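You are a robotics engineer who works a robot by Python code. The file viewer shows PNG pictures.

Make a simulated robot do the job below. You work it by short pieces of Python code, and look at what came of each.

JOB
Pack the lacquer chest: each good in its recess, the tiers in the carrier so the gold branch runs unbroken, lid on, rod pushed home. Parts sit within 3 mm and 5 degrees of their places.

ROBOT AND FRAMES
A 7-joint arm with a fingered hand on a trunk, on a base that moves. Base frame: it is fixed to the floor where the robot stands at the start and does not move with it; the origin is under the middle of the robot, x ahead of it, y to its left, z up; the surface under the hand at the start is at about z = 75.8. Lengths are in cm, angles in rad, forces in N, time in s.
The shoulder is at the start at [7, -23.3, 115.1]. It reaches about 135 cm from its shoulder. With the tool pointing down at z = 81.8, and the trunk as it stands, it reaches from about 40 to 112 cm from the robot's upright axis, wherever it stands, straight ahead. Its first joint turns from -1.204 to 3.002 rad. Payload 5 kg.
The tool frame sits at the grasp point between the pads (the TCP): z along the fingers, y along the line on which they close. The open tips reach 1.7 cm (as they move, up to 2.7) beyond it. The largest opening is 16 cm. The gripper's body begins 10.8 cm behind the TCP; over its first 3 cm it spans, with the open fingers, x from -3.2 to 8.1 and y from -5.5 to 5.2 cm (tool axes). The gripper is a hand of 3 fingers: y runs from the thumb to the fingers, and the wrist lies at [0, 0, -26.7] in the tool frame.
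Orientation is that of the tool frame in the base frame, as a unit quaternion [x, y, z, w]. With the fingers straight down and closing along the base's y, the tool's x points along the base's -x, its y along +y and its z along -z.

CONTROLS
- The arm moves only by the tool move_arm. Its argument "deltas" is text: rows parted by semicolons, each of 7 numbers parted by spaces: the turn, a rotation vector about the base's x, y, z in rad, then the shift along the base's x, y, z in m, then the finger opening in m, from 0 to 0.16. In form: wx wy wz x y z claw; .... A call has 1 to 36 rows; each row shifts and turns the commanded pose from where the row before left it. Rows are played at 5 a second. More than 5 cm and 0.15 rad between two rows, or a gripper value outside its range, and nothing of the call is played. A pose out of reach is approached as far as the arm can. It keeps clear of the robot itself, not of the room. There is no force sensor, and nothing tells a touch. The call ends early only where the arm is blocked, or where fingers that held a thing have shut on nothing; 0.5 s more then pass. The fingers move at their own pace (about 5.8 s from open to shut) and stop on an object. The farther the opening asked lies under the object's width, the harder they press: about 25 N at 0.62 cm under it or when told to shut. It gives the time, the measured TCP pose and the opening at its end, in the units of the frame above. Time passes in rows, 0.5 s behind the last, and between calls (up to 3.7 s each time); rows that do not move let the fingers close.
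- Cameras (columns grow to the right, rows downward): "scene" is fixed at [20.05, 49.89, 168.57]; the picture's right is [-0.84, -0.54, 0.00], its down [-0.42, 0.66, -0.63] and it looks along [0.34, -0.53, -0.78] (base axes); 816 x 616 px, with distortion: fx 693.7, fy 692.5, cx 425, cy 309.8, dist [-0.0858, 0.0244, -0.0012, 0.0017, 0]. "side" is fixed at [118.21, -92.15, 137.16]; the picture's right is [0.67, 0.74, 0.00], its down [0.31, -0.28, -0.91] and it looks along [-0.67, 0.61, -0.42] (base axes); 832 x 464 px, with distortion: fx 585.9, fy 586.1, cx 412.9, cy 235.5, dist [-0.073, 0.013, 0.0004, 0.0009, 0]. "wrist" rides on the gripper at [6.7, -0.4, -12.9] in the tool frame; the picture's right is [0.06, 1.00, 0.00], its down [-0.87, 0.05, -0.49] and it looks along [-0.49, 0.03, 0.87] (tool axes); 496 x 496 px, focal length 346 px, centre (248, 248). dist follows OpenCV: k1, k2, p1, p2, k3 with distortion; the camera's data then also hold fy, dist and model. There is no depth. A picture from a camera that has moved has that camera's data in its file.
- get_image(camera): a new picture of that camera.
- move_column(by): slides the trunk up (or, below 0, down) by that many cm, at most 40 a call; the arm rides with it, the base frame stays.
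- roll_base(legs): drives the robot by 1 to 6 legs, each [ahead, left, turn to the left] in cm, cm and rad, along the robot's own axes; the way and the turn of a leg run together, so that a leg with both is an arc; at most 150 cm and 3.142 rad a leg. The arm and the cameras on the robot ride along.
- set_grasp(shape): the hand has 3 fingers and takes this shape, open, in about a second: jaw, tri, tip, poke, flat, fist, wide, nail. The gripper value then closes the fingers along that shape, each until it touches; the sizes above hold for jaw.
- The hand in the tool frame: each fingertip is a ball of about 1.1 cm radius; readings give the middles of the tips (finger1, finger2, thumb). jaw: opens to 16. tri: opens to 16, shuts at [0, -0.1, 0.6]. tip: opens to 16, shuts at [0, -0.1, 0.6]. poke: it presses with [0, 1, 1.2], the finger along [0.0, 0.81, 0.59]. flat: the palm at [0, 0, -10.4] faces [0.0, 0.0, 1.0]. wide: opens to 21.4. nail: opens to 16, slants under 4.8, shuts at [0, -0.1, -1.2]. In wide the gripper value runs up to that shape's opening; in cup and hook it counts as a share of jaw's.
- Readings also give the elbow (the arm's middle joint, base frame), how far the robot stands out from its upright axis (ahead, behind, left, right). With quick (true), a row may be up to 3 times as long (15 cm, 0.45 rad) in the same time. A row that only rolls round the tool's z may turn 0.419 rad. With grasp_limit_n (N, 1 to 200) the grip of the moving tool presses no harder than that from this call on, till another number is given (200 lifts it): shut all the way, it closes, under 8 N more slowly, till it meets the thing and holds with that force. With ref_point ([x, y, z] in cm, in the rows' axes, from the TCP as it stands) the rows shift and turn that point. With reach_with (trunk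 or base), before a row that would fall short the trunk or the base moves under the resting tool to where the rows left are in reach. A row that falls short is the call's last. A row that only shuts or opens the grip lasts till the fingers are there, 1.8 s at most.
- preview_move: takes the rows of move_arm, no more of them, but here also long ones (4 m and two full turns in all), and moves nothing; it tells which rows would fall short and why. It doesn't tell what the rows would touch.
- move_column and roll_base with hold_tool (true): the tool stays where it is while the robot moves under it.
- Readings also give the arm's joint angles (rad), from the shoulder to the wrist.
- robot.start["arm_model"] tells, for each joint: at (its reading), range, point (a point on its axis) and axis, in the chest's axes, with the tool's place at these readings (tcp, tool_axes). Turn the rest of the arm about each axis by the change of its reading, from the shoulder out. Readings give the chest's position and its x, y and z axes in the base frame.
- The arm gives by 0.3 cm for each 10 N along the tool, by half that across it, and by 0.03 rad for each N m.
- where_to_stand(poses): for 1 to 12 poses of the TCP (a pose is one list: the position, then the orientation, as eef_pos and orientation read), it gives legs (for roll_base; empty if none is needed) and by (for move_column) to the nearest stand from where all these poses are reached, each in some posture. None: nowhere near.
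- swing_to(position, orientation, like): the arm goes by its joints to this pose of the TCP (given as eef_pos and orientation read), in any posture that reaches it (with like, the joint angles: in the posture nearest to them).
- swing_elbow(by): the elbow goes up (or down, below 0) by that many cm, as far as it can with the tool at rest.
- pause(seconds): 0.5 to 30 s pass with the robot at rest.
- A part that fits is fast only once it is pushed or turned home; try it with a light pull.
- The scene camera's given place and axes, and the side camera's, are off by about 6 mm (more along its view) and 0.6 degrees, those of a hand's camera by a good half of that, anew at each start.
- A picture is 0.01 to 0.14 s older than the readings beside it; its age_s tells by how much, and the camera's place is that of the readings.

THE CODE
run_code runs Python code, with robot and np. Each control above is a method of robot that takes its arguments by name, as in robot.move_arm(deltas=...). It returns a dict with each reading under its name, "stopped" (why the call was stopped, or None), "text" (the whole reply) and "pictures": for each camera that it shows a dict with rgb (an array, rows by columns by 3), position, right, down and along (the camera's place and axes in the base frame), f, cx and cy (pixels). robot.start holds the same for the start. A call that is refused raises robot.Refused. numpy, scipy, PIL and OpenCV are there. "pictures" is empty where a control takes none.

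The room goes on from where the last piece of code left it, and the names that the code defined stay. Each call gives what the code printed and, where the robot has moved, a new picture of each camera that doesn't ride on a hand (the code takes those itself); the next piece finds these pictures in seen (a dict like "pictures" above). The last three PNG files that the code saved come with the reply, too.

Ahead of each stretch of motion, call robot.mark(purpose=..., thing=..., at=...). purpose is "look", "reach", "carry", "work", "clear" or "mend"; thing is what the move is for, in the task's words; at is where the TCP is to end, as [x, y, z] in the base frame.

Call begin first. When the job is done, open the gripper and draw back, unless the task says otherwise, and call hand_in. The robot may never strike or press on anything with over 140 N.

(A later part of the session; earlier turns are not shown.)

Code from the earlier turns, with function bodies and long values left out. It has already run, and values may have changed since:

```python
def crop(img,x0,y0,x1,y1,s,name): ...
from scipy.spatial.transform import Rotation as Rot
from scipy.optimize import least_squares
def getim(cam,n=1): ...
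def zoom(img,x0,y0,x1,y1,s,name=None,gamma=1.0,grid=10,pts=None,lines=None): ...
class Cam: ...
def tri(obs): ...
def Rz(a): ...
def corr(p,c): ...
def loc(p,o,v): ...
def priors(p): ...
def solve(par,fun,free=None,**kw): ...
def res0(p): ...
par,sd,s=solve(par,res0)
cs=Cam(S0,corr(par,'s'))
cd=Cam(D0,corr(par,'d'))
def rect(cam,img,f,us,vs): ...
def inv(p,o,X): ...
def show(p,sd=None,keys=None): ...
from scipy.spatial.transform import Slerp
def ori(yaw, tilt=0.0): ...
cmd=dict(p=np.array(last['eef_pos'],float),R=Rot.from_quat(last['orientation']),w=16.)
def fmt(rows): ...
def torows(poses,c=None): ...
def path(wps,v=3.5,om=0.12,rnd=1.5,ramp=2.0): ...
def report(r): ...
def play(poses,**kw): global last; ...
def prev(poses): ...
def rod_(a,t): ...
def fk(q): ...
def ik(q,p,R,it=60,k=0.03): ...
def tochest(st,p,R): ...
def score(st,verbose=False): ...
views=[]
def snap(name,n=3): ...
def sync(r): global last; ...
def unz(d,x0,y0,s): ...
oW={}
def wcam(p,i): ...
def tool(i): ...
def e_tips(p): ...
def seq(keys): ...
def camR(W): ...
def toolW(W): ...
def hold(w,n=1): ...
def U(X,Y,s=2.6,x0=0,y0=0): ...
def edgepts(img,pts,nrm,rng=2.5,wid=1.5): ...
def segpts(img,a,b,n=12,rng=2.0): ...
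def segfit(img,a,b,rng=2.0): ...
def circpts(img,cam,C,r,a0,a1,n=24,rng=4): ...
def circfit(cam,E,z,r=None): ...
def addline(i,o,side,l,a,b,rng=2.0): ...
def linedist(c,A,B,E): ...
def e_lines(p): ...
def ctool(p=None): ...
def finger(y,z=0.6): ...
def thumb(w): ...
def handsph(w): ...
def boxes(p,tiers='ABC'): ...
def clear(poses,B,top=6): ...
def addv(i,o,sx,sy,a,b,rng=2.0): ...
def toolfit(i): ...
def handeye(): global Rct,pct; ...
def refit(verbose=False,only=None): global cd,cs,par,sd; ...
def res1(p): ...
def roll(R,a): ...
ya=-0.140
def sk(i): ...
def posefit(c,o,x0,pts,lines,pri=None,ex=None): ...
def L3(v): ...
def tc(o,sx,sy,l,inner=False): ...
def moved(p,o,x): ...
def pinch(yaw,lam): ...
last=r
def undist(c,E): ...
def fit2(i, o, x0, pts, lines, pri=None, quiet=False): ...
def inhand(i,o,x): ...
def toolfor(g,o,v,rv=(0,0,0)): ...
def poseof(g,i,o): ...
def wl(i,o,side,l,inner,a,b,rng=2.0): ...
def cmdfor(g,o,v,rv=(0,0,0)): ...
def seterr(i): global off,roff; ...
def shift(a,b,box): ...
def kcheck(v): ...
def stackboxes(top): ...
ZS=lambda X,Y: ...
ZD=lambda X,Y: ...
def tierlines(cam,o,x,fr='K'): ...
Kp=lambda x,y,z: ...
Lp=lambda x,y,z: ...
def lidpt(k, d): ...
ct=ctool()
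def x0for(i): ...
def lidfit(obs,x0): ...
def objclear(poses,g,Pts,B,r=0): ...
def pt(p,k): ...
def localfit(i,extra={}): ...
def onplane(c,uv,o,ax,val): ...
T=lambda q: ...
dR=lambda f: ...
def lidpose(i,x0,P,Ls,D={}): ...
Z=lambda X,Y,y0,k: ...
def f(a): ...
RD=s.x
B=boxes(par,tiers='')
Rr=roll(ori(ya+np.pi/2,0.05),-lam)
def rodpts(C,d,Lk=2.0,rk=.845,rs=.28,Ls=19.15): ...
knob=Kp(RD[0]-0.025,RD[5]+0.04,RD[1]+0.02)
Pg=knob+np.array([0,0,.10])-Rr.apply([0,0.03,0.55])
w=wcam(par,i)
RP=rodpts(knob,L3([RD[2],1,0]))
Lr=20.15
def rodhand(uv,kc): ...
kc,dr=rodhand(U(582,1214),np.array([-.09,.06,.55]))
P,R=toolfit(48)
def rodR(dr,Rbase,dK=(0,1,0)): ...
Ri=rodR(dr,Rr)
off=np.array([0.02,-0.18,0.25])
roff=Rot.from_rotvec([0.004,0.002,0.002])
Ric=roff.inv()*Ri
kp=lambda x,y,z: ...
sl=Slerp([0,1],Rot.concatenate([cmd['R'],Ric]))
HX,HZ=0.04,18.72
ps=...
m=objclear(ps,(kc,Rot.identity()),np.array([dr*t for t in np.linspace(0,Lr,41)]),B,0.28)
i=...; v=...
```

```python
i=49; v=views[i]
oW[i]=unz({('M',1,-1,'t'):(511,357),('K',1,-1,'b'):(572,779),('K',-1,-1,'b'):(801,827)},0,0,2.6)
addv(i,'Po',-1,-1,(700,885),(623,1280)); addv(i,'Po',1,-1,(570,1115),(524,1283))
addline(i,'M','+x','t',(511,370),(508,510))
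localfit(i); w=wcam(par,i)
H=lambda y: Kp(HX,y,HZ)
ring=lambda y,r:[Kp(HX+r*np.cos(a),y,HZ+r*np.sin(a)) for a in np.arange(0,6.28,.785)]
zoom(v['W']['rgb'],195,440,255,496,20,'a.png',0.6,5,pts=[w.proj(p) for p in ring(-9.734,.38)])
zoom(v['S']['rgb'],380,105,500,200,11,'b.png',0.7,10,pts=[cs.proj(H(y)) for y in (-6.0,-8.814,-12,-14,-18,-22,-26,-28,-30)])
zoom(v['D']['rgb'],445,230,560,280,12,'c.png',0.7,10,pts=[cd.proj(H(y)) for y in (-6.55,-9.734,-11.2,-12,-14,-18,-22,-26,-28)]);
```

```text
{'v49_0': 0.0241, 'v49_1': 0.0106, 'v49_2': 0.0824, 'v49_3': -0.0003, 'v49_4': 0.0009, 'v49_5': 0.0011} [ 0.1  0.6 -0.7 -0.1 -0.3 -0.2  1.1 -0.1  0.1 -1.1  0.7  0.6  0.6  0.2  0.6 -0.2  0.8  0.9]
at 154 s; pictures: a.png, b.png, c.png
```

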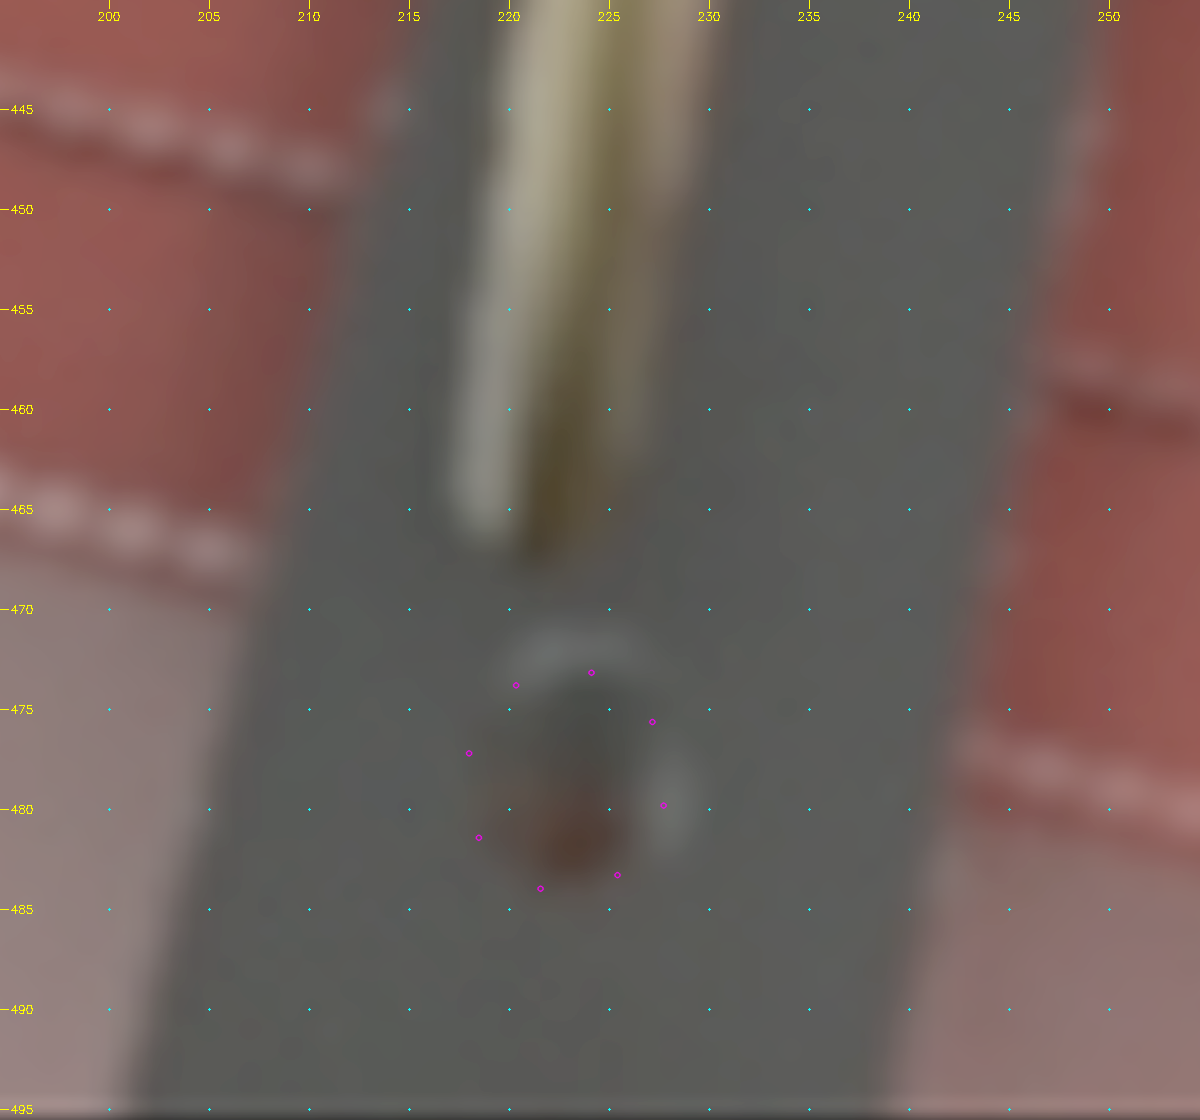

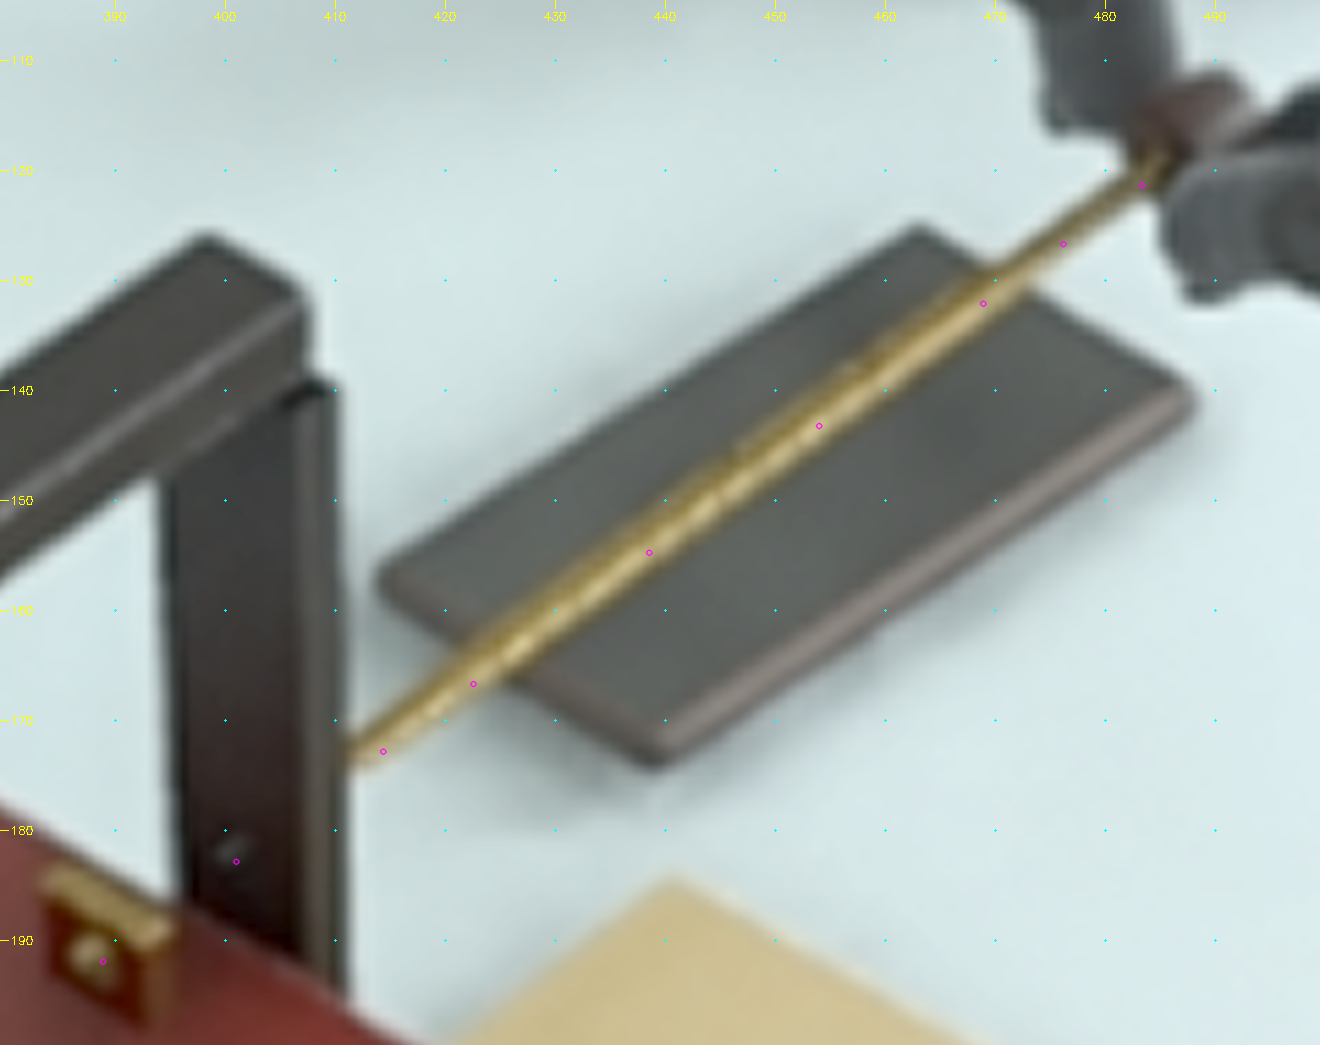

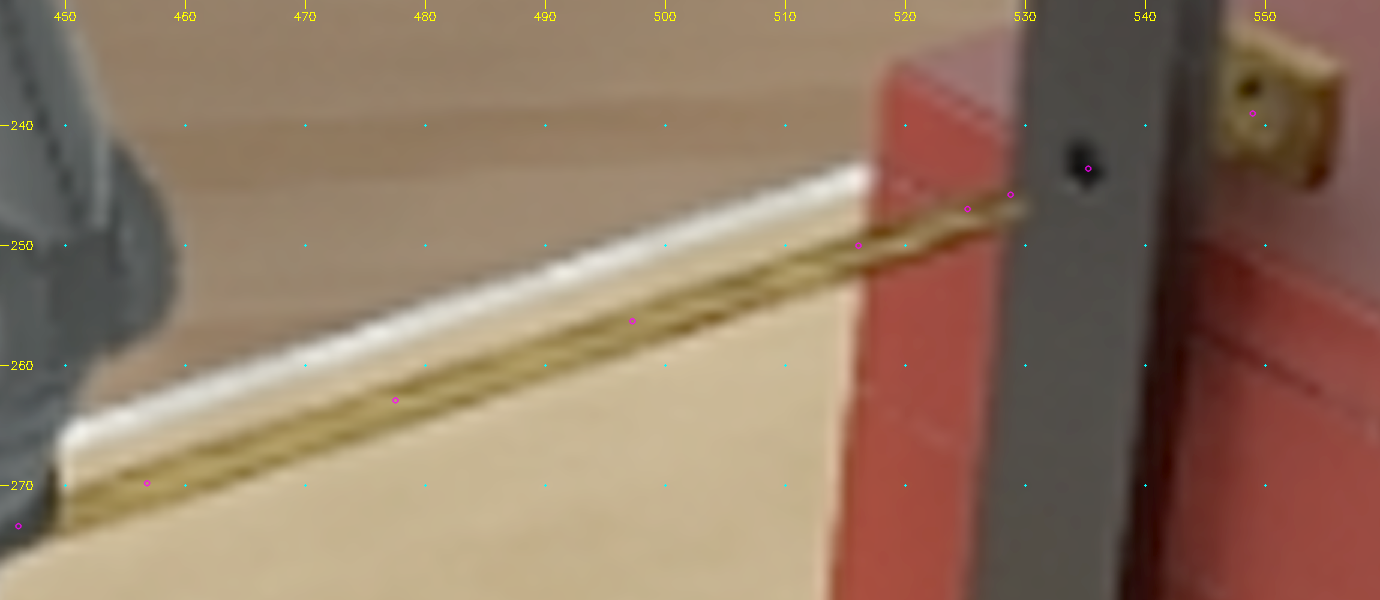

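```python
from scipy.ndimage import map_coordinates
def prof(img,cam,ya_,yb_,ax,half=6,n=25):
    ys=np.linspace(ya_,yb_,n); u=np.array([cam.proj(ax(y)) for y in ys]); d=u[-1]-u[0]; d/=np.linalg.norm(d); nn=np.array([-d[1],d[0]])
    t=np.arange(-half,half+.01,.1); Q=u[:,None]+t[None,:,None]*nn
    Pf=np.stack([map_coordinates(img[...,c].astype(float),[Q[...,1],Q[...,0]],order=3).mean(0) for c in range(3)],1)
    return t,Pf,u[n//2],nn
def centre(img,cam,ya_,yb_,ax,half=6,show=False):
    t,Pf,u,nn=prof(img,cam,ya_,yb_,ax,half); g=np.linalg.norm(np.gradient(Pf,axis=0),axis=1)
    X=ax((ya_+yb_)/2); e=np.cross(X-cam.pos,ax(yb_)-ax(ya_)); e/=np.linalg.norm(e); r=abs((cam.proj(X+.28*e)-cam.proj(X))@nn)
    sc=[np.sqrt(np.interp(c-r,t,g)*np.interp(c+r,t,g)) for c in t]; c=t[int(np.argmax(sc))]
    e1=t[np.argmax(g*(np.abs(t-(c-r))<.8))]; e2=t[np.argmax(g*(np.abs(t-(c+r))<.8))]
    if show: print(ya_,yb_,'r px',round(r,2),'edges',round(e1,2),round(e2,2))
    return u+nn*(e1+e2)/2
ax0=lambda y: Kp(0.22,y,18.72)
obs=[(cd,centre(v['D']['rgb'],cd,a,b,ax0,4,True)) for a,b in((-27,-24),(-24,-21),(-21,-18),(-18,-14.8))]
obs+=[(cs,centre(v['S']['rgb'],cs,a,b,ax0,4,True)) for a,b in((-29.3,-27.3),(-25.5,-21),(-21,-15.5),(-13.9,-12))]
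obs+=[(w,centre(v['W']['rgb'],w,a,b,ax0,10,True)) for a,b in((-29.5,-27),(-25,-22),(-21,-18),(-15,-12.8))]
def rodfit(i,obs,tipuv=None,tipD=None,x0=None):
    P,R=toolfit(i); k0=inv(par,'K',P+R.apply(kc)); w=wcam(par,i)
    def f(a):
        d=np.array([a[3],1,a[4]]); d/=np.linalg.norm(d); A=Kp(*a[:3]); B_=Kp(*(a[:3]+Lr*d)); r=[]
        for c,u in obs: r.append(linedist(c,A,B_,undist(c,np.array([u])))[0]/0.3)
        if tipuv is not None: r+=list((w.proj(B_)-tipuv)/1.0)
        if tipD is not None: r+=list((cd.proj(B_)-tipD)/0.6)
        r+=list((a[:3]-k0)/0.06); return r
    s=least_squares(f,np.r_[k0,0,0],loss='soft_l1',f_scale=2); a=s.x; d=np.array([a[3],1,a[4]]); d/=np.linalg.norm(d)
    print('knob',a[:3],'(arm',k0,') dir',a[3:],'tip',a[:3]+Lr*d,'\nres',np.round(s.fun,1)); return a[:3],d
kK,dK=rodfit(49,obs,np.array([221.2,467.8]),np.array([530.3,246.8]))
print(onplane(w,(223.2,478.2),'K',1,-9.734),onplane(cd,(534.9,243.3),'K',1,-9.734))
```

```text
-27 -24 r px 1.89 edges -2.4 1.8
-24 -21 r px 1.85 edges -2.2 1.8
-21 -18 r px 1.82 edges -2.0 1.9
-18 -14.8 r px 1.79 edges -1.8 2.0
-29.3 -27.3 r px 1.64 edges -1.8 1.4
-25.5 -21 r px 1.68 edges -1.9 2.2
-21 -15.5 r px 1.71 edges -1.6 2.3
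-13.9 -12 r px 1.75 edges -2.0 2.0
-29.5 -27 r px 6.0 edges -10.0 -3.2
-25 -22 r px 5.17 edges -7.7 3.8
-21 -18 r px 4.64 edges -6.4 4.2
-15 -12.8 r px 4.05 edges -4.8 4.5
knob [ -0.046 -31.354  18.707] (arm [  0.004 -31.373  18.659] ) dir [ 0.017 -0.001] tip [  0.291 -11.207  18.692] 
res [ 0.8  0.4  0.3  0.1  2.8  2.8  2.2 -0.3 -6.7  1.9  0.2 -1.6 -0.4 -0.1 -0.9 -0.6 -0.8  0.3  0.8]
[ 0.016 -9.734 18.695] [-0.03  -9.734 18.738]
at 154 s; pictures: none, as the robot has not moved
```

```python
axf=lambda kK,dK:(lambda y: Kp(*(kK+dK*(y-kK[1])/dK[1])))
for it in range(2):
    ax0=axf(kK,dK)
    obs=[(cd,centre(v['D']['rgb'],cd,a,b,ax0,4,it)) for a,b in((-27,-24),(-24,-21),(-21,-18),(-18,-14.8))]
    obs+=[(cs,centre(v['S']['rgb'],cs,a,b,ax0,4,it)) for a,b in((-29.3,-27.3),(-25.5,-21),(-21,-15.5),(-13.9,-12))]
    obs+=[(w,centre(v['W']['rgb'],w,a,b,ax0,10,it)) for a,b in((-29.5,-27),(-25,-22),(-21,-18),(-15,-12.8))]
    kK,dK=rodfit(49,obs,np.array([221.2,467.8]),np.array([530.3,246.8]))
P,R=toolfit(49)
kc2,dr2=rodhand((221.2,467.8),kc); print('wrist only: tip',inv(par,'K',P+R.apply(kc+Lr*dr2)))
RP=rodpts(Kp(*kK),L3(dK))
zoom(v['W']['rgb'],200,180,310,290,9,'a.png',0.8,10,pts=[w.proj(p) for p in RP])
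print(cs.proj(pt(par,('M',1,-1,'t'))),U(675,875,11,380,105),cs.proj(Kp(0.96,-9.65,28.79)),U(208,230,11,380,105))
```

```text
knob [  0.018 -31.354  18.721] (arm [  0.004 -31.373  18.659] ) dir [ 0.012 -0.001] tip [  0.261 -11.205  18.692] 
res [ 0.6  0.2  0.3  0.1  2.   2.3  2.1 -0.2 -0.6 -0.1 -0.2 -0.7 -0.1  0.  -1.1 -0.7  0.2  0.3  1. ]
-27 -24 r px 1.88 edges -1.9 2.2
-24 -21 r px 1.85 edges -1.9 2.1
-21 -18 r px 1.82 edges -1.9 2.1
-18 -14.8 r px 1.79 edges -1.9 2.0
-29.3 -27.3 r px 1.64 edges -1.0 2.1
-25.5 -21 r px 1.68 edges -1.3 2.7
-21 -15.5 r px 1.72 edges -1.3 2.5
-13.9 -12 r px 1.75 edges -2.0 1.9
-29.5 -27 r px 6.01 edges -6.2 5.6
-25 -22 r px 5.17 edges -5.8 5.8
-21 -18 r px 4.63 edges -5.4 5.2
-15 -12.8 r px 4.04 edges -4.8 4.4
knob [  0.013 -31.353  18.719] (arm [  0.004 -31.373  18.659] ) dir [ 0.012 -0.001] tip [  0.263 -11.205  18.691] 
res [ 0.5  0.3  0.3  0.1  1.9  2.4  2.  -0.2 -0.7  0.1 -0.3 -0.7 -0.1  0.  -1.1 -0.7  0.2  0.3  1. ]
wrist only: tip [  0.257 -11.224  18.697]
[440.915 183.628] [440.909 184.091] [398.506 125.683] [398.455 125.455]
at 154 s; pictures: a.png
```

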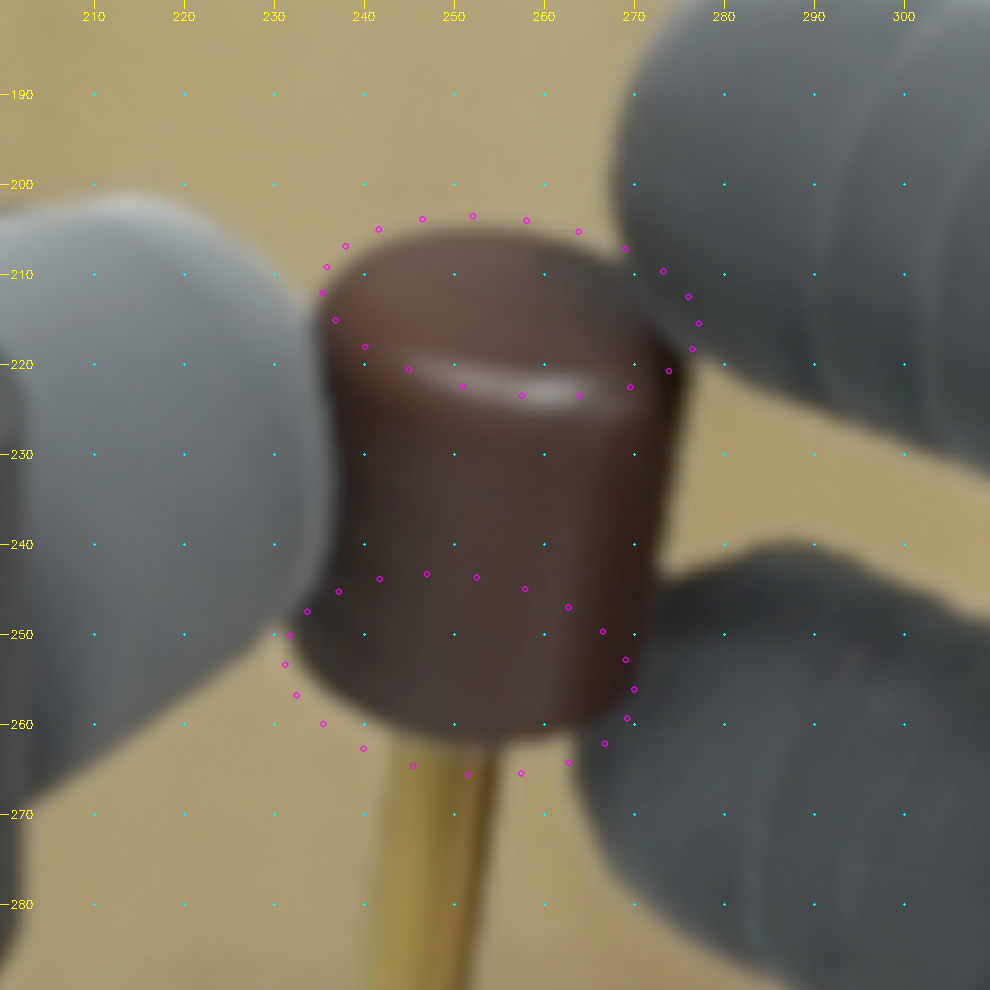

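```python
P,R=toolfit(49); kc=R.inv().apply(Kp(*kK)-P); dr=R.inv().apply(L3(dK)); seterr(49); print(kc,dr,off,roff.as_rotvec())
def rodcmd(ytip,x=0.04,z=18.72,dx=0.0,dz=0.0):
    # the axis passes (x,z) at the near post
    d=np.array([dx,1,dz]); Q=rodR(dr,Ri,d); yk=ytip-Lr
    return Kp(x+dx*(yk+9.3),yk,z+dz*(yk+9.3))-Q.apply(kc)-off,roff.inv()*Q
def look(name):
    v=snap(name); i=len(views)-1; print(i); kcheck(v)
    for k in sk(i): par.setdefault(k,0.)
    P,R=toolfit(i); k0=inv(par,'K',P+R.apply(kc)); t0=inv(par,'K',P+R.apply(kc+Lr*dr)); print('arm: knob',k0,'tip',t0)
    zoom(v['W']['rgb'],100,170,400,496,4,'a.png',0.6,0)
    zoom(v['S']['rgb'],300,100,500,270,6.5,'b.png',0.7,0)
    zoom(v['D']['rgb'],465,195,635,285,9,'c.png',0.7,0)
    return i
ps=path([(*rodcmd(-10.1,0.03,18.72),0.3)],v=0.5,rnd=1.0)
play(ps,grasp_limit_n=18); i=look('tip at mouth'); v=views[i]
zoom(v['W']['rgb'],195,440,255,496,16,'a.png',0.6,5); zoom(v['D']['rgb'],500,225,560,265,20,'c.png',0.7,5);
```

```text
[-0.113  0.039  0.495] [-0.996 -0.046  0.075] [-0.017 -0.165  0.19 ] [-0.    -0.001 -0.003]
t 154.8 stopped None pos [ 65.25 -40.02  96.34] err [ 0.096 -0.235  0.259] rot err [0.005 0.005 0.004] w 1.53 
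 tips [[1.6, 1.6, 0.5], [-1.44, 1.74, 0.61], [-0.02, -1.67, 0.41]] q [0.031, 2.136, -0.663, 1.344, -0.845, 0.654, -0.988] elbow [14.89, -34.96, 143.59] base [-33.62, 18.75, 0.606]
50
carrier shift px (array([-0.05, -0.3 ]), 0.884) (array([ 0.02, -0.09]), 0.999) (array([ 0.28, -0.02]), 0.983) (array([ 0.12, -0.37]), 0.987)
arm: knob [  0.044 -30.449  18.643] tip [ -0.097 -10.299  18.714]
at 155 s; pictures: scene, side, b.png, a.png, c.png
```

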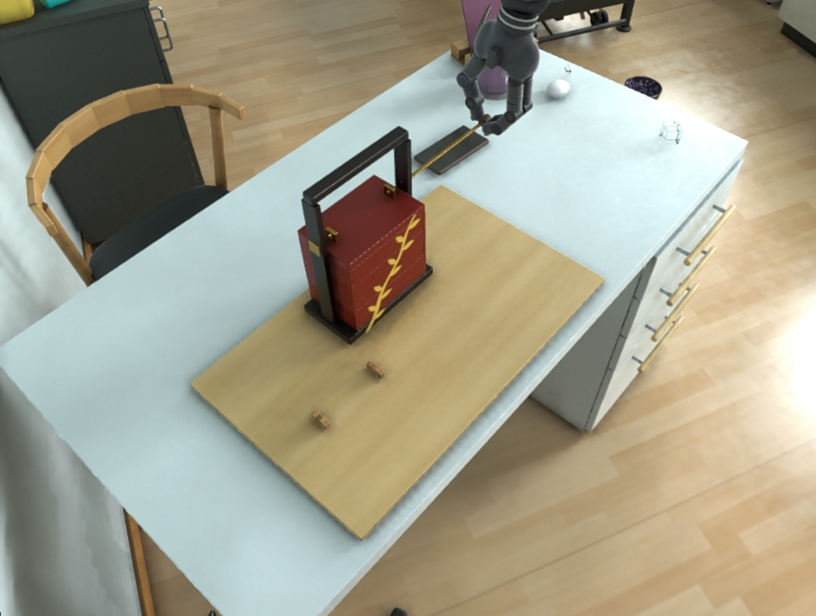

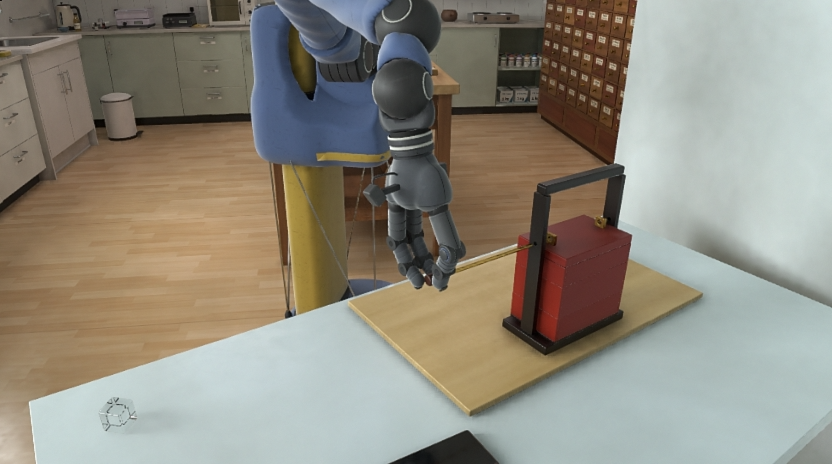

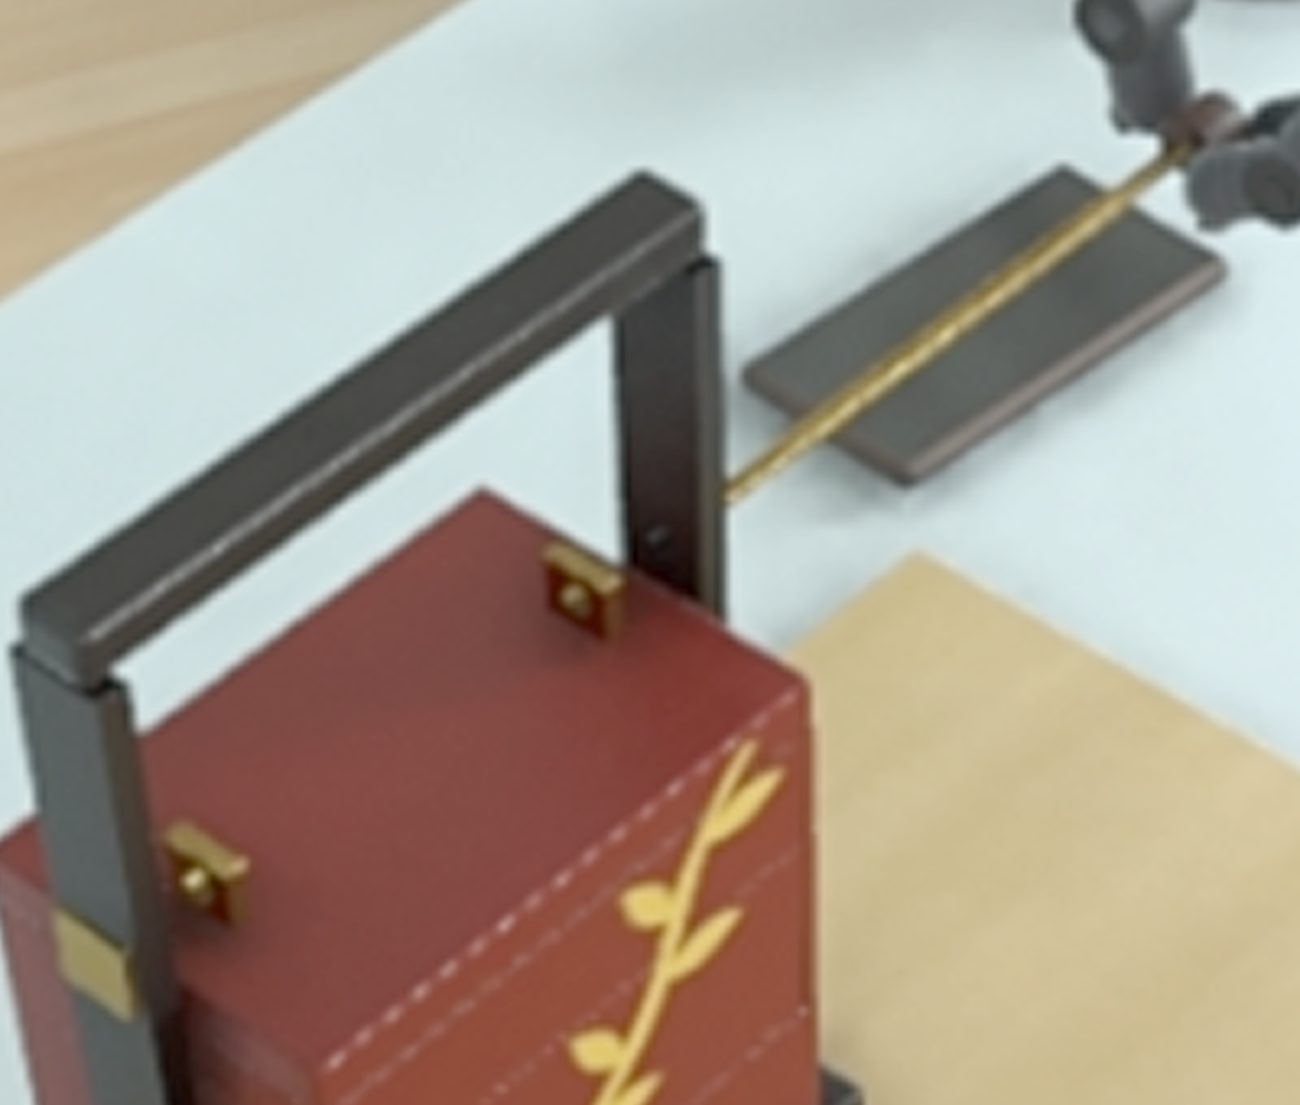

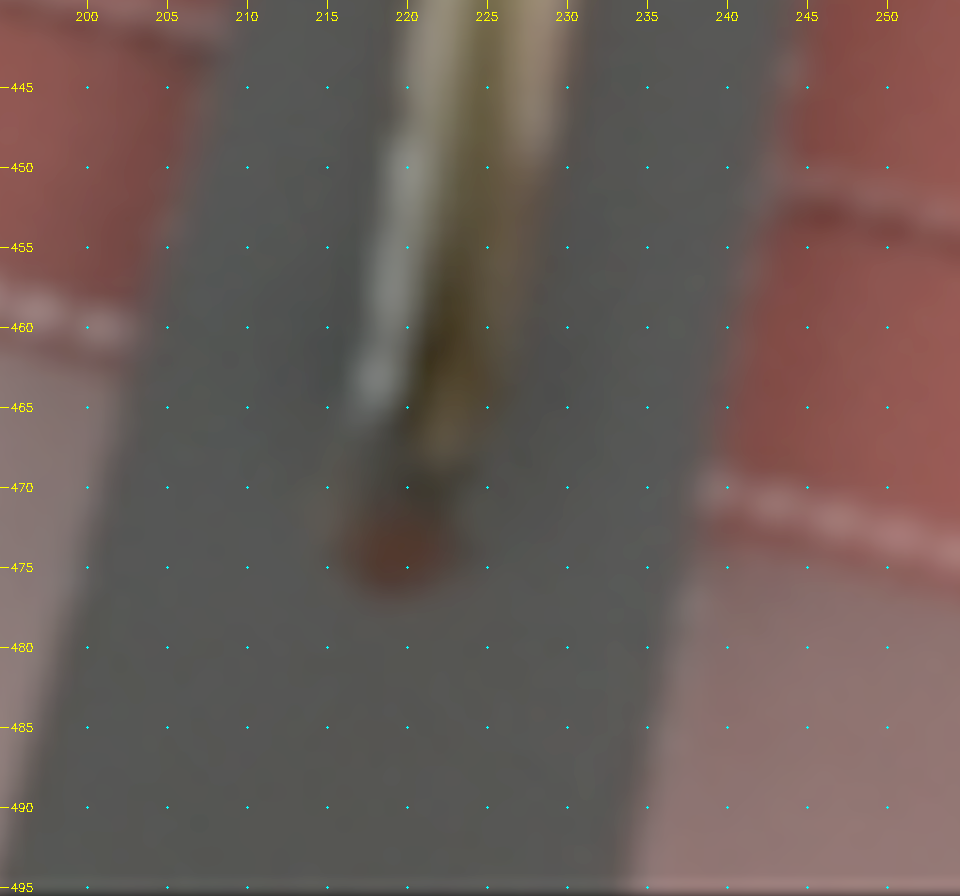

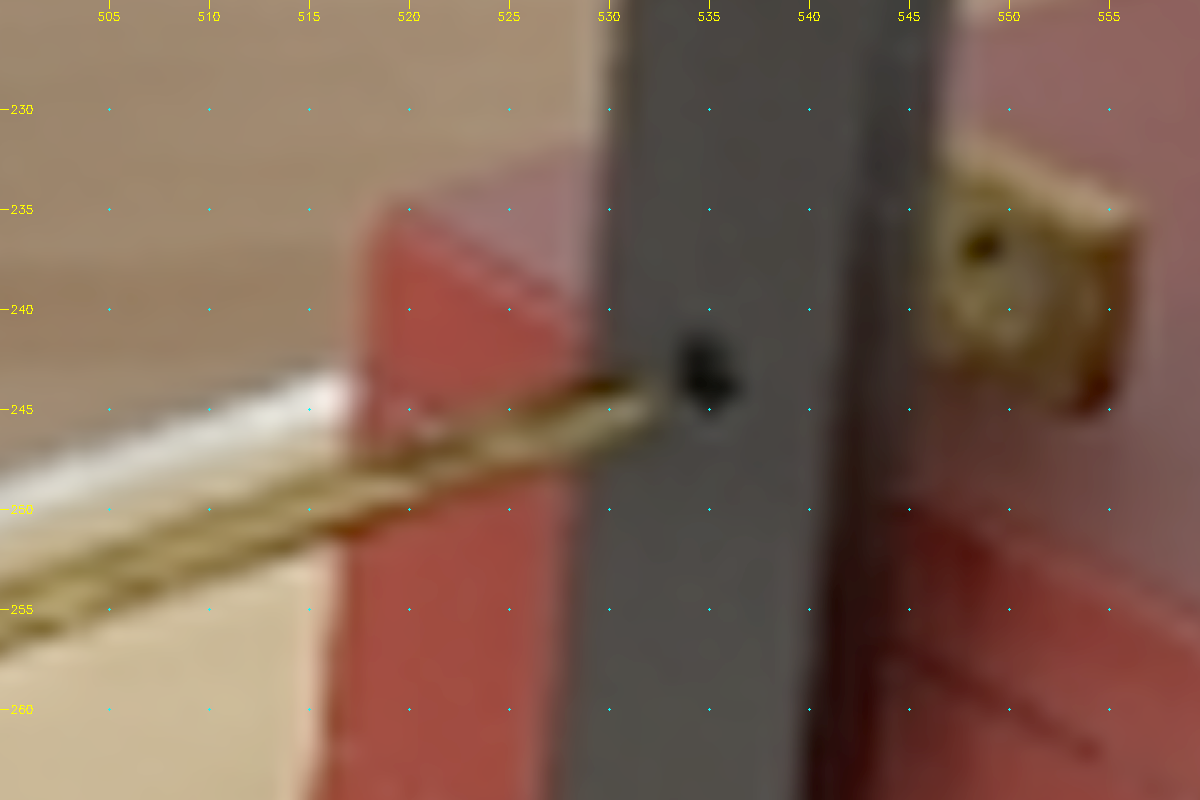

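```python
for k,k0 in zip(sk(50),sk(49)): par[k]=par[k0]
o49,r49=off.copy(),roff; seterr(50); print(off,roff.as_rotvec())
off=0.35*o49+0.65*off; roff=Rot.from_rotvec(0.35*r49.as_rotvec()+0.65*roff.as_rotvec())
robot.mark(purpose='work',thing='rod',at=[float(a) for a in Kp(0,-12.9,19.2)])
ys=[-9.85,-9.55,-9.2,-8.7,-8.1,-7.5,-7.0,-6.55,-6.1,-5.5,-4.7,-3.7,-2.6,-1.4,-0.2,1.0,2.1,3.0,3.6]
ps=[(*rodcmd(y,0.05,18.72),0.3) for y in ys[:11]]
prev([(*rodcmd(y,0.05,18.72),0.3) for y in ys+[7.4]])
play(ps,grasp_limit_n=18); i=look('through lug 1'); v=views[i]
```

```text
[-0.052 -0.309  0.046] [0.004 0.004 0.004]
every row is in reach
fingertips at the last pose, as now bent (base frame): [[66.0, -23.9, 95.6], [66.2, -20.9, 95.7], [69.4, -22.7, 96.4]]
t 157.2 stopped None pos [ 65.78 -34.49  96.42] err [-0.169 -0.143  0.246] rot err [ 0.003 -0.    -0.002] w 1.54 
 tips [[1.6, 1.6, 0.5], [-1.44, 1.74, 0.61], [-0.02, -1.67, 0.41]] q [0.016, 2.143, -0.585, 1.421, -0.859, 0.59, -0.901] elbow [15.59, -34.41, 143.78] base [-33.62, 18.75, 0.605]
51
carrier shift px (array([-0.05, -0.3 ]), 0.885) (array([ 0.03, -0.09]), 0.999) (array([ 0.26, -0.02]), 0.984) (array([ 0.08, -0.36]), 0.988)
arm: knob [  0.025 -25.005  18.771] tip [ 0.056 -4.855 18.749]
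at 157 s; pictures: scene, side, a.png, b.png, c.png
```

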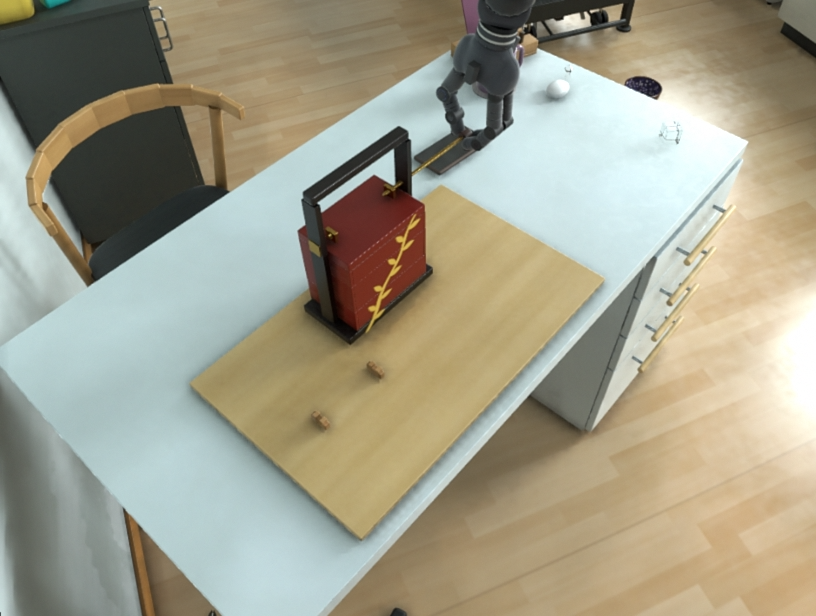

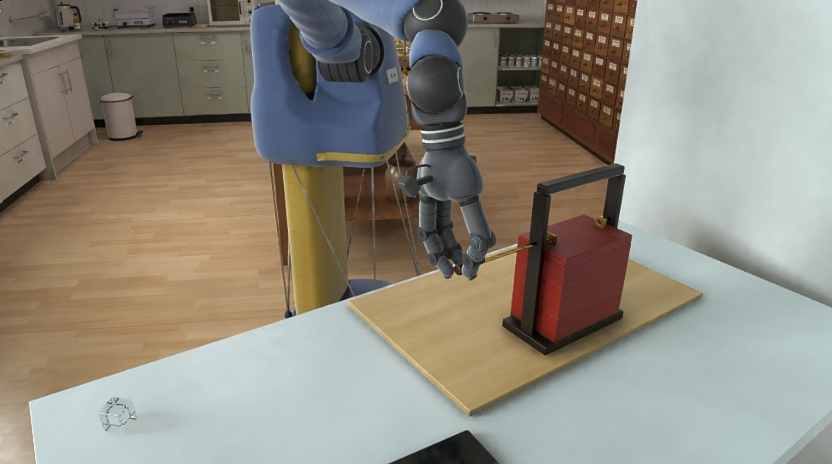

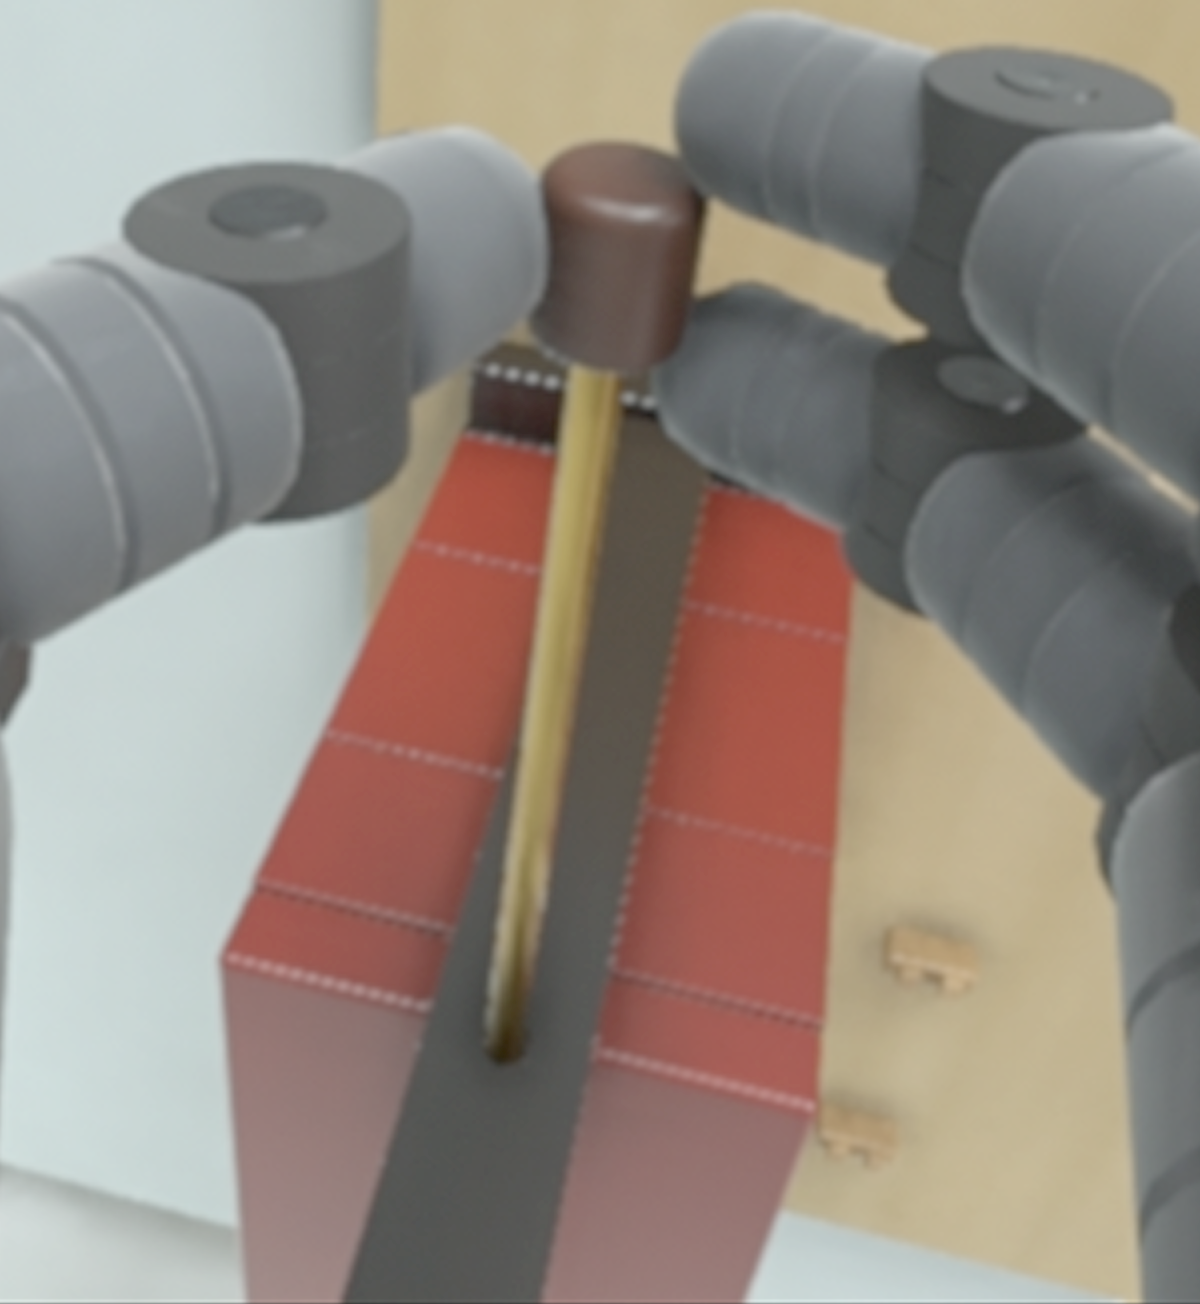

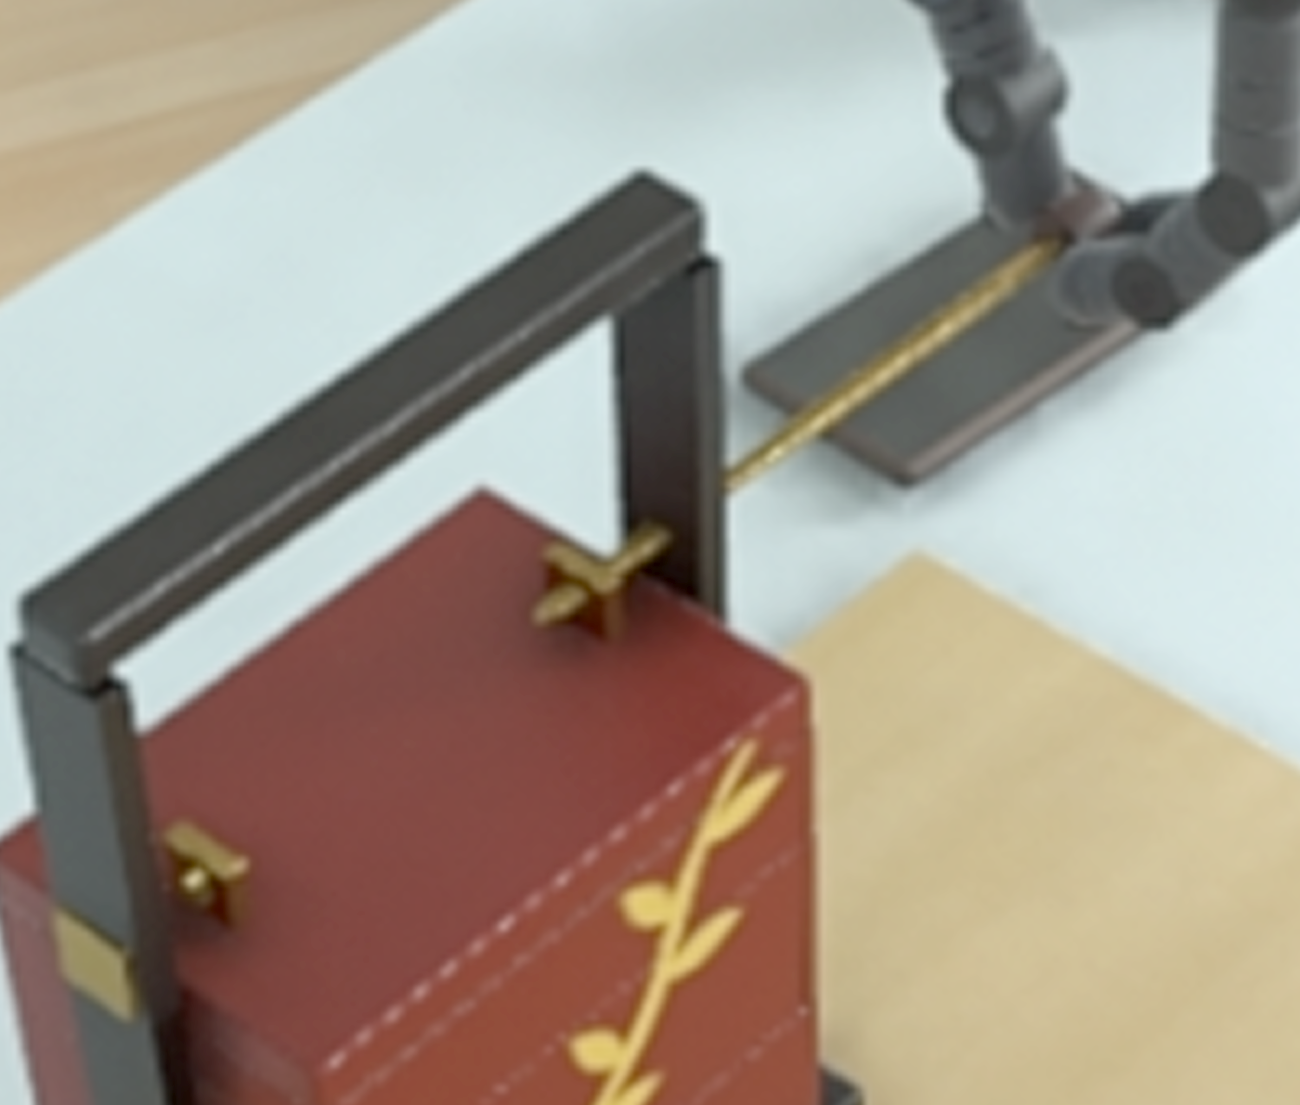

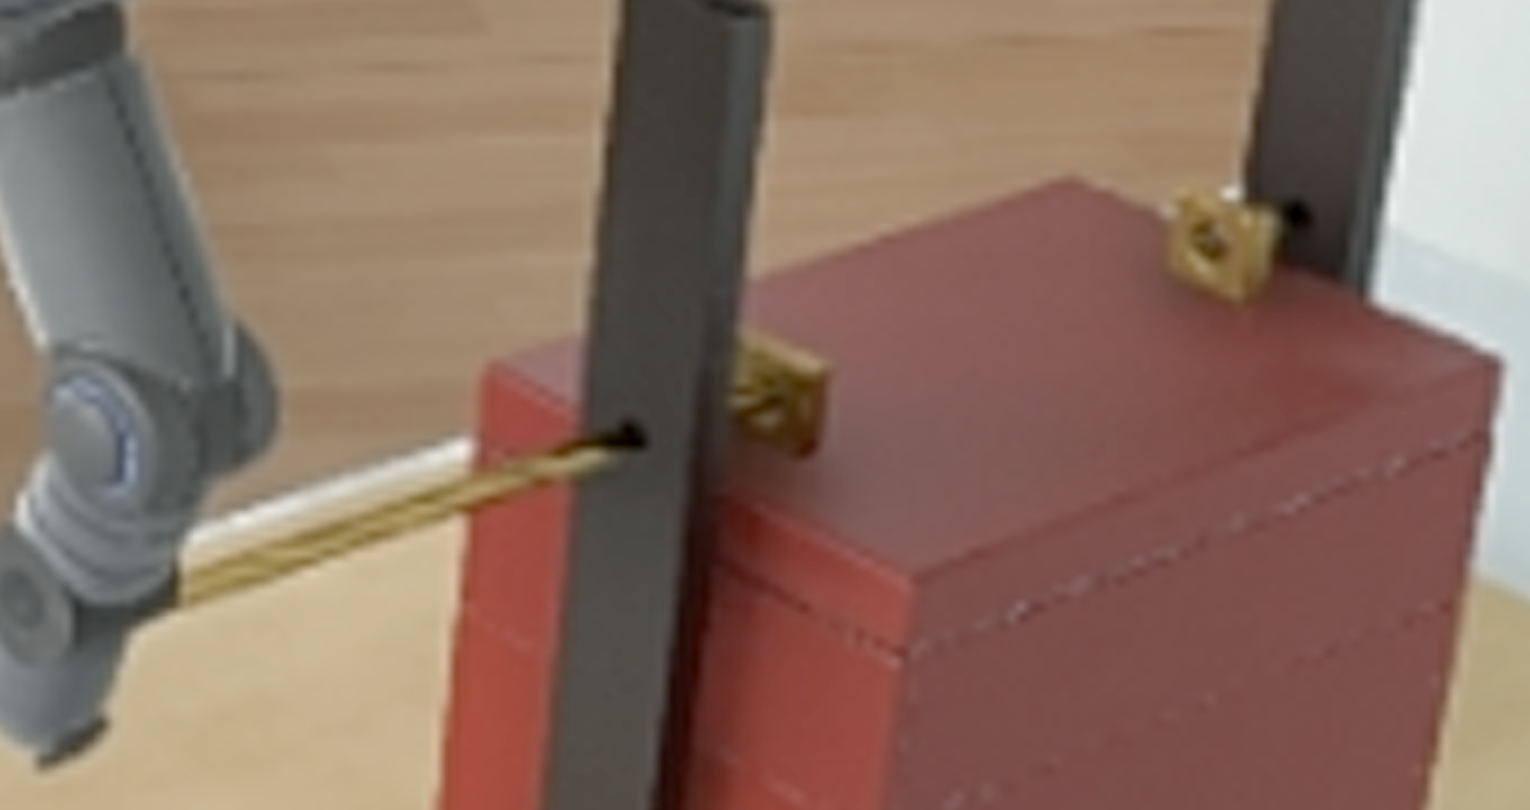

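```python
ys=[-4.2,-3.3,-2.2,-1.0,0.2,1.4,2.6,3.7,4.6,5.2,5.5]
ps=[(*rodcmd(y,0.06,18.72-0.04*min(1,(y+4.7)/4)),0.3) for y in ys]
play(ps,grasp_limit_n=18); i=look('before lug 2'); v=views[i]
zoom(v['S']['rgb'],310,165,420,250,12,'b.png',0.7,10,pts=[cs.proj(Kp(0.1,y,18.7)) for y in (-4,0,4,5.5,6.7)])
zoom(v['D']['rgb'],530,205,620,255,16,'c.png',0.7,10,pts=[cd.proj(Kp(0.1,y,18.7)) for y in (-4,0,4,6.1,8.8)]);
```

```text
t 159.9 stopped None pos [ 67.44 -24.46  96.45] err [ 0.061 -0.213  0.316] rot err [ 0.004 -0.002  0.001] w 1.55 
 tips [[1.6, 1.6, 0.5], [-1.44, 1.74, 0.61], [-0.02, -1.67, 0.41]] q [-0.089, 2.154, -0.403, 1.503, -0.885, 0.529, -0.766] elbow [18.06, -31.53, 144.56] base [-33.62, 18.75, 0.606]
52
carrier shift px (array([-0.04, -0.31]), 0.884) (array([ 0.02, -0.07]), 0.999) (array([ 0.29, -0.03]), 0.984) (array([ 0.07, -0.35]), 0.987)
arm: knob [ -0.028 -14.542  18.837] tip [ 0.01   5.608 18.859]
at 160 s; pictures: scene, side, a.png, b.png, c.png
```

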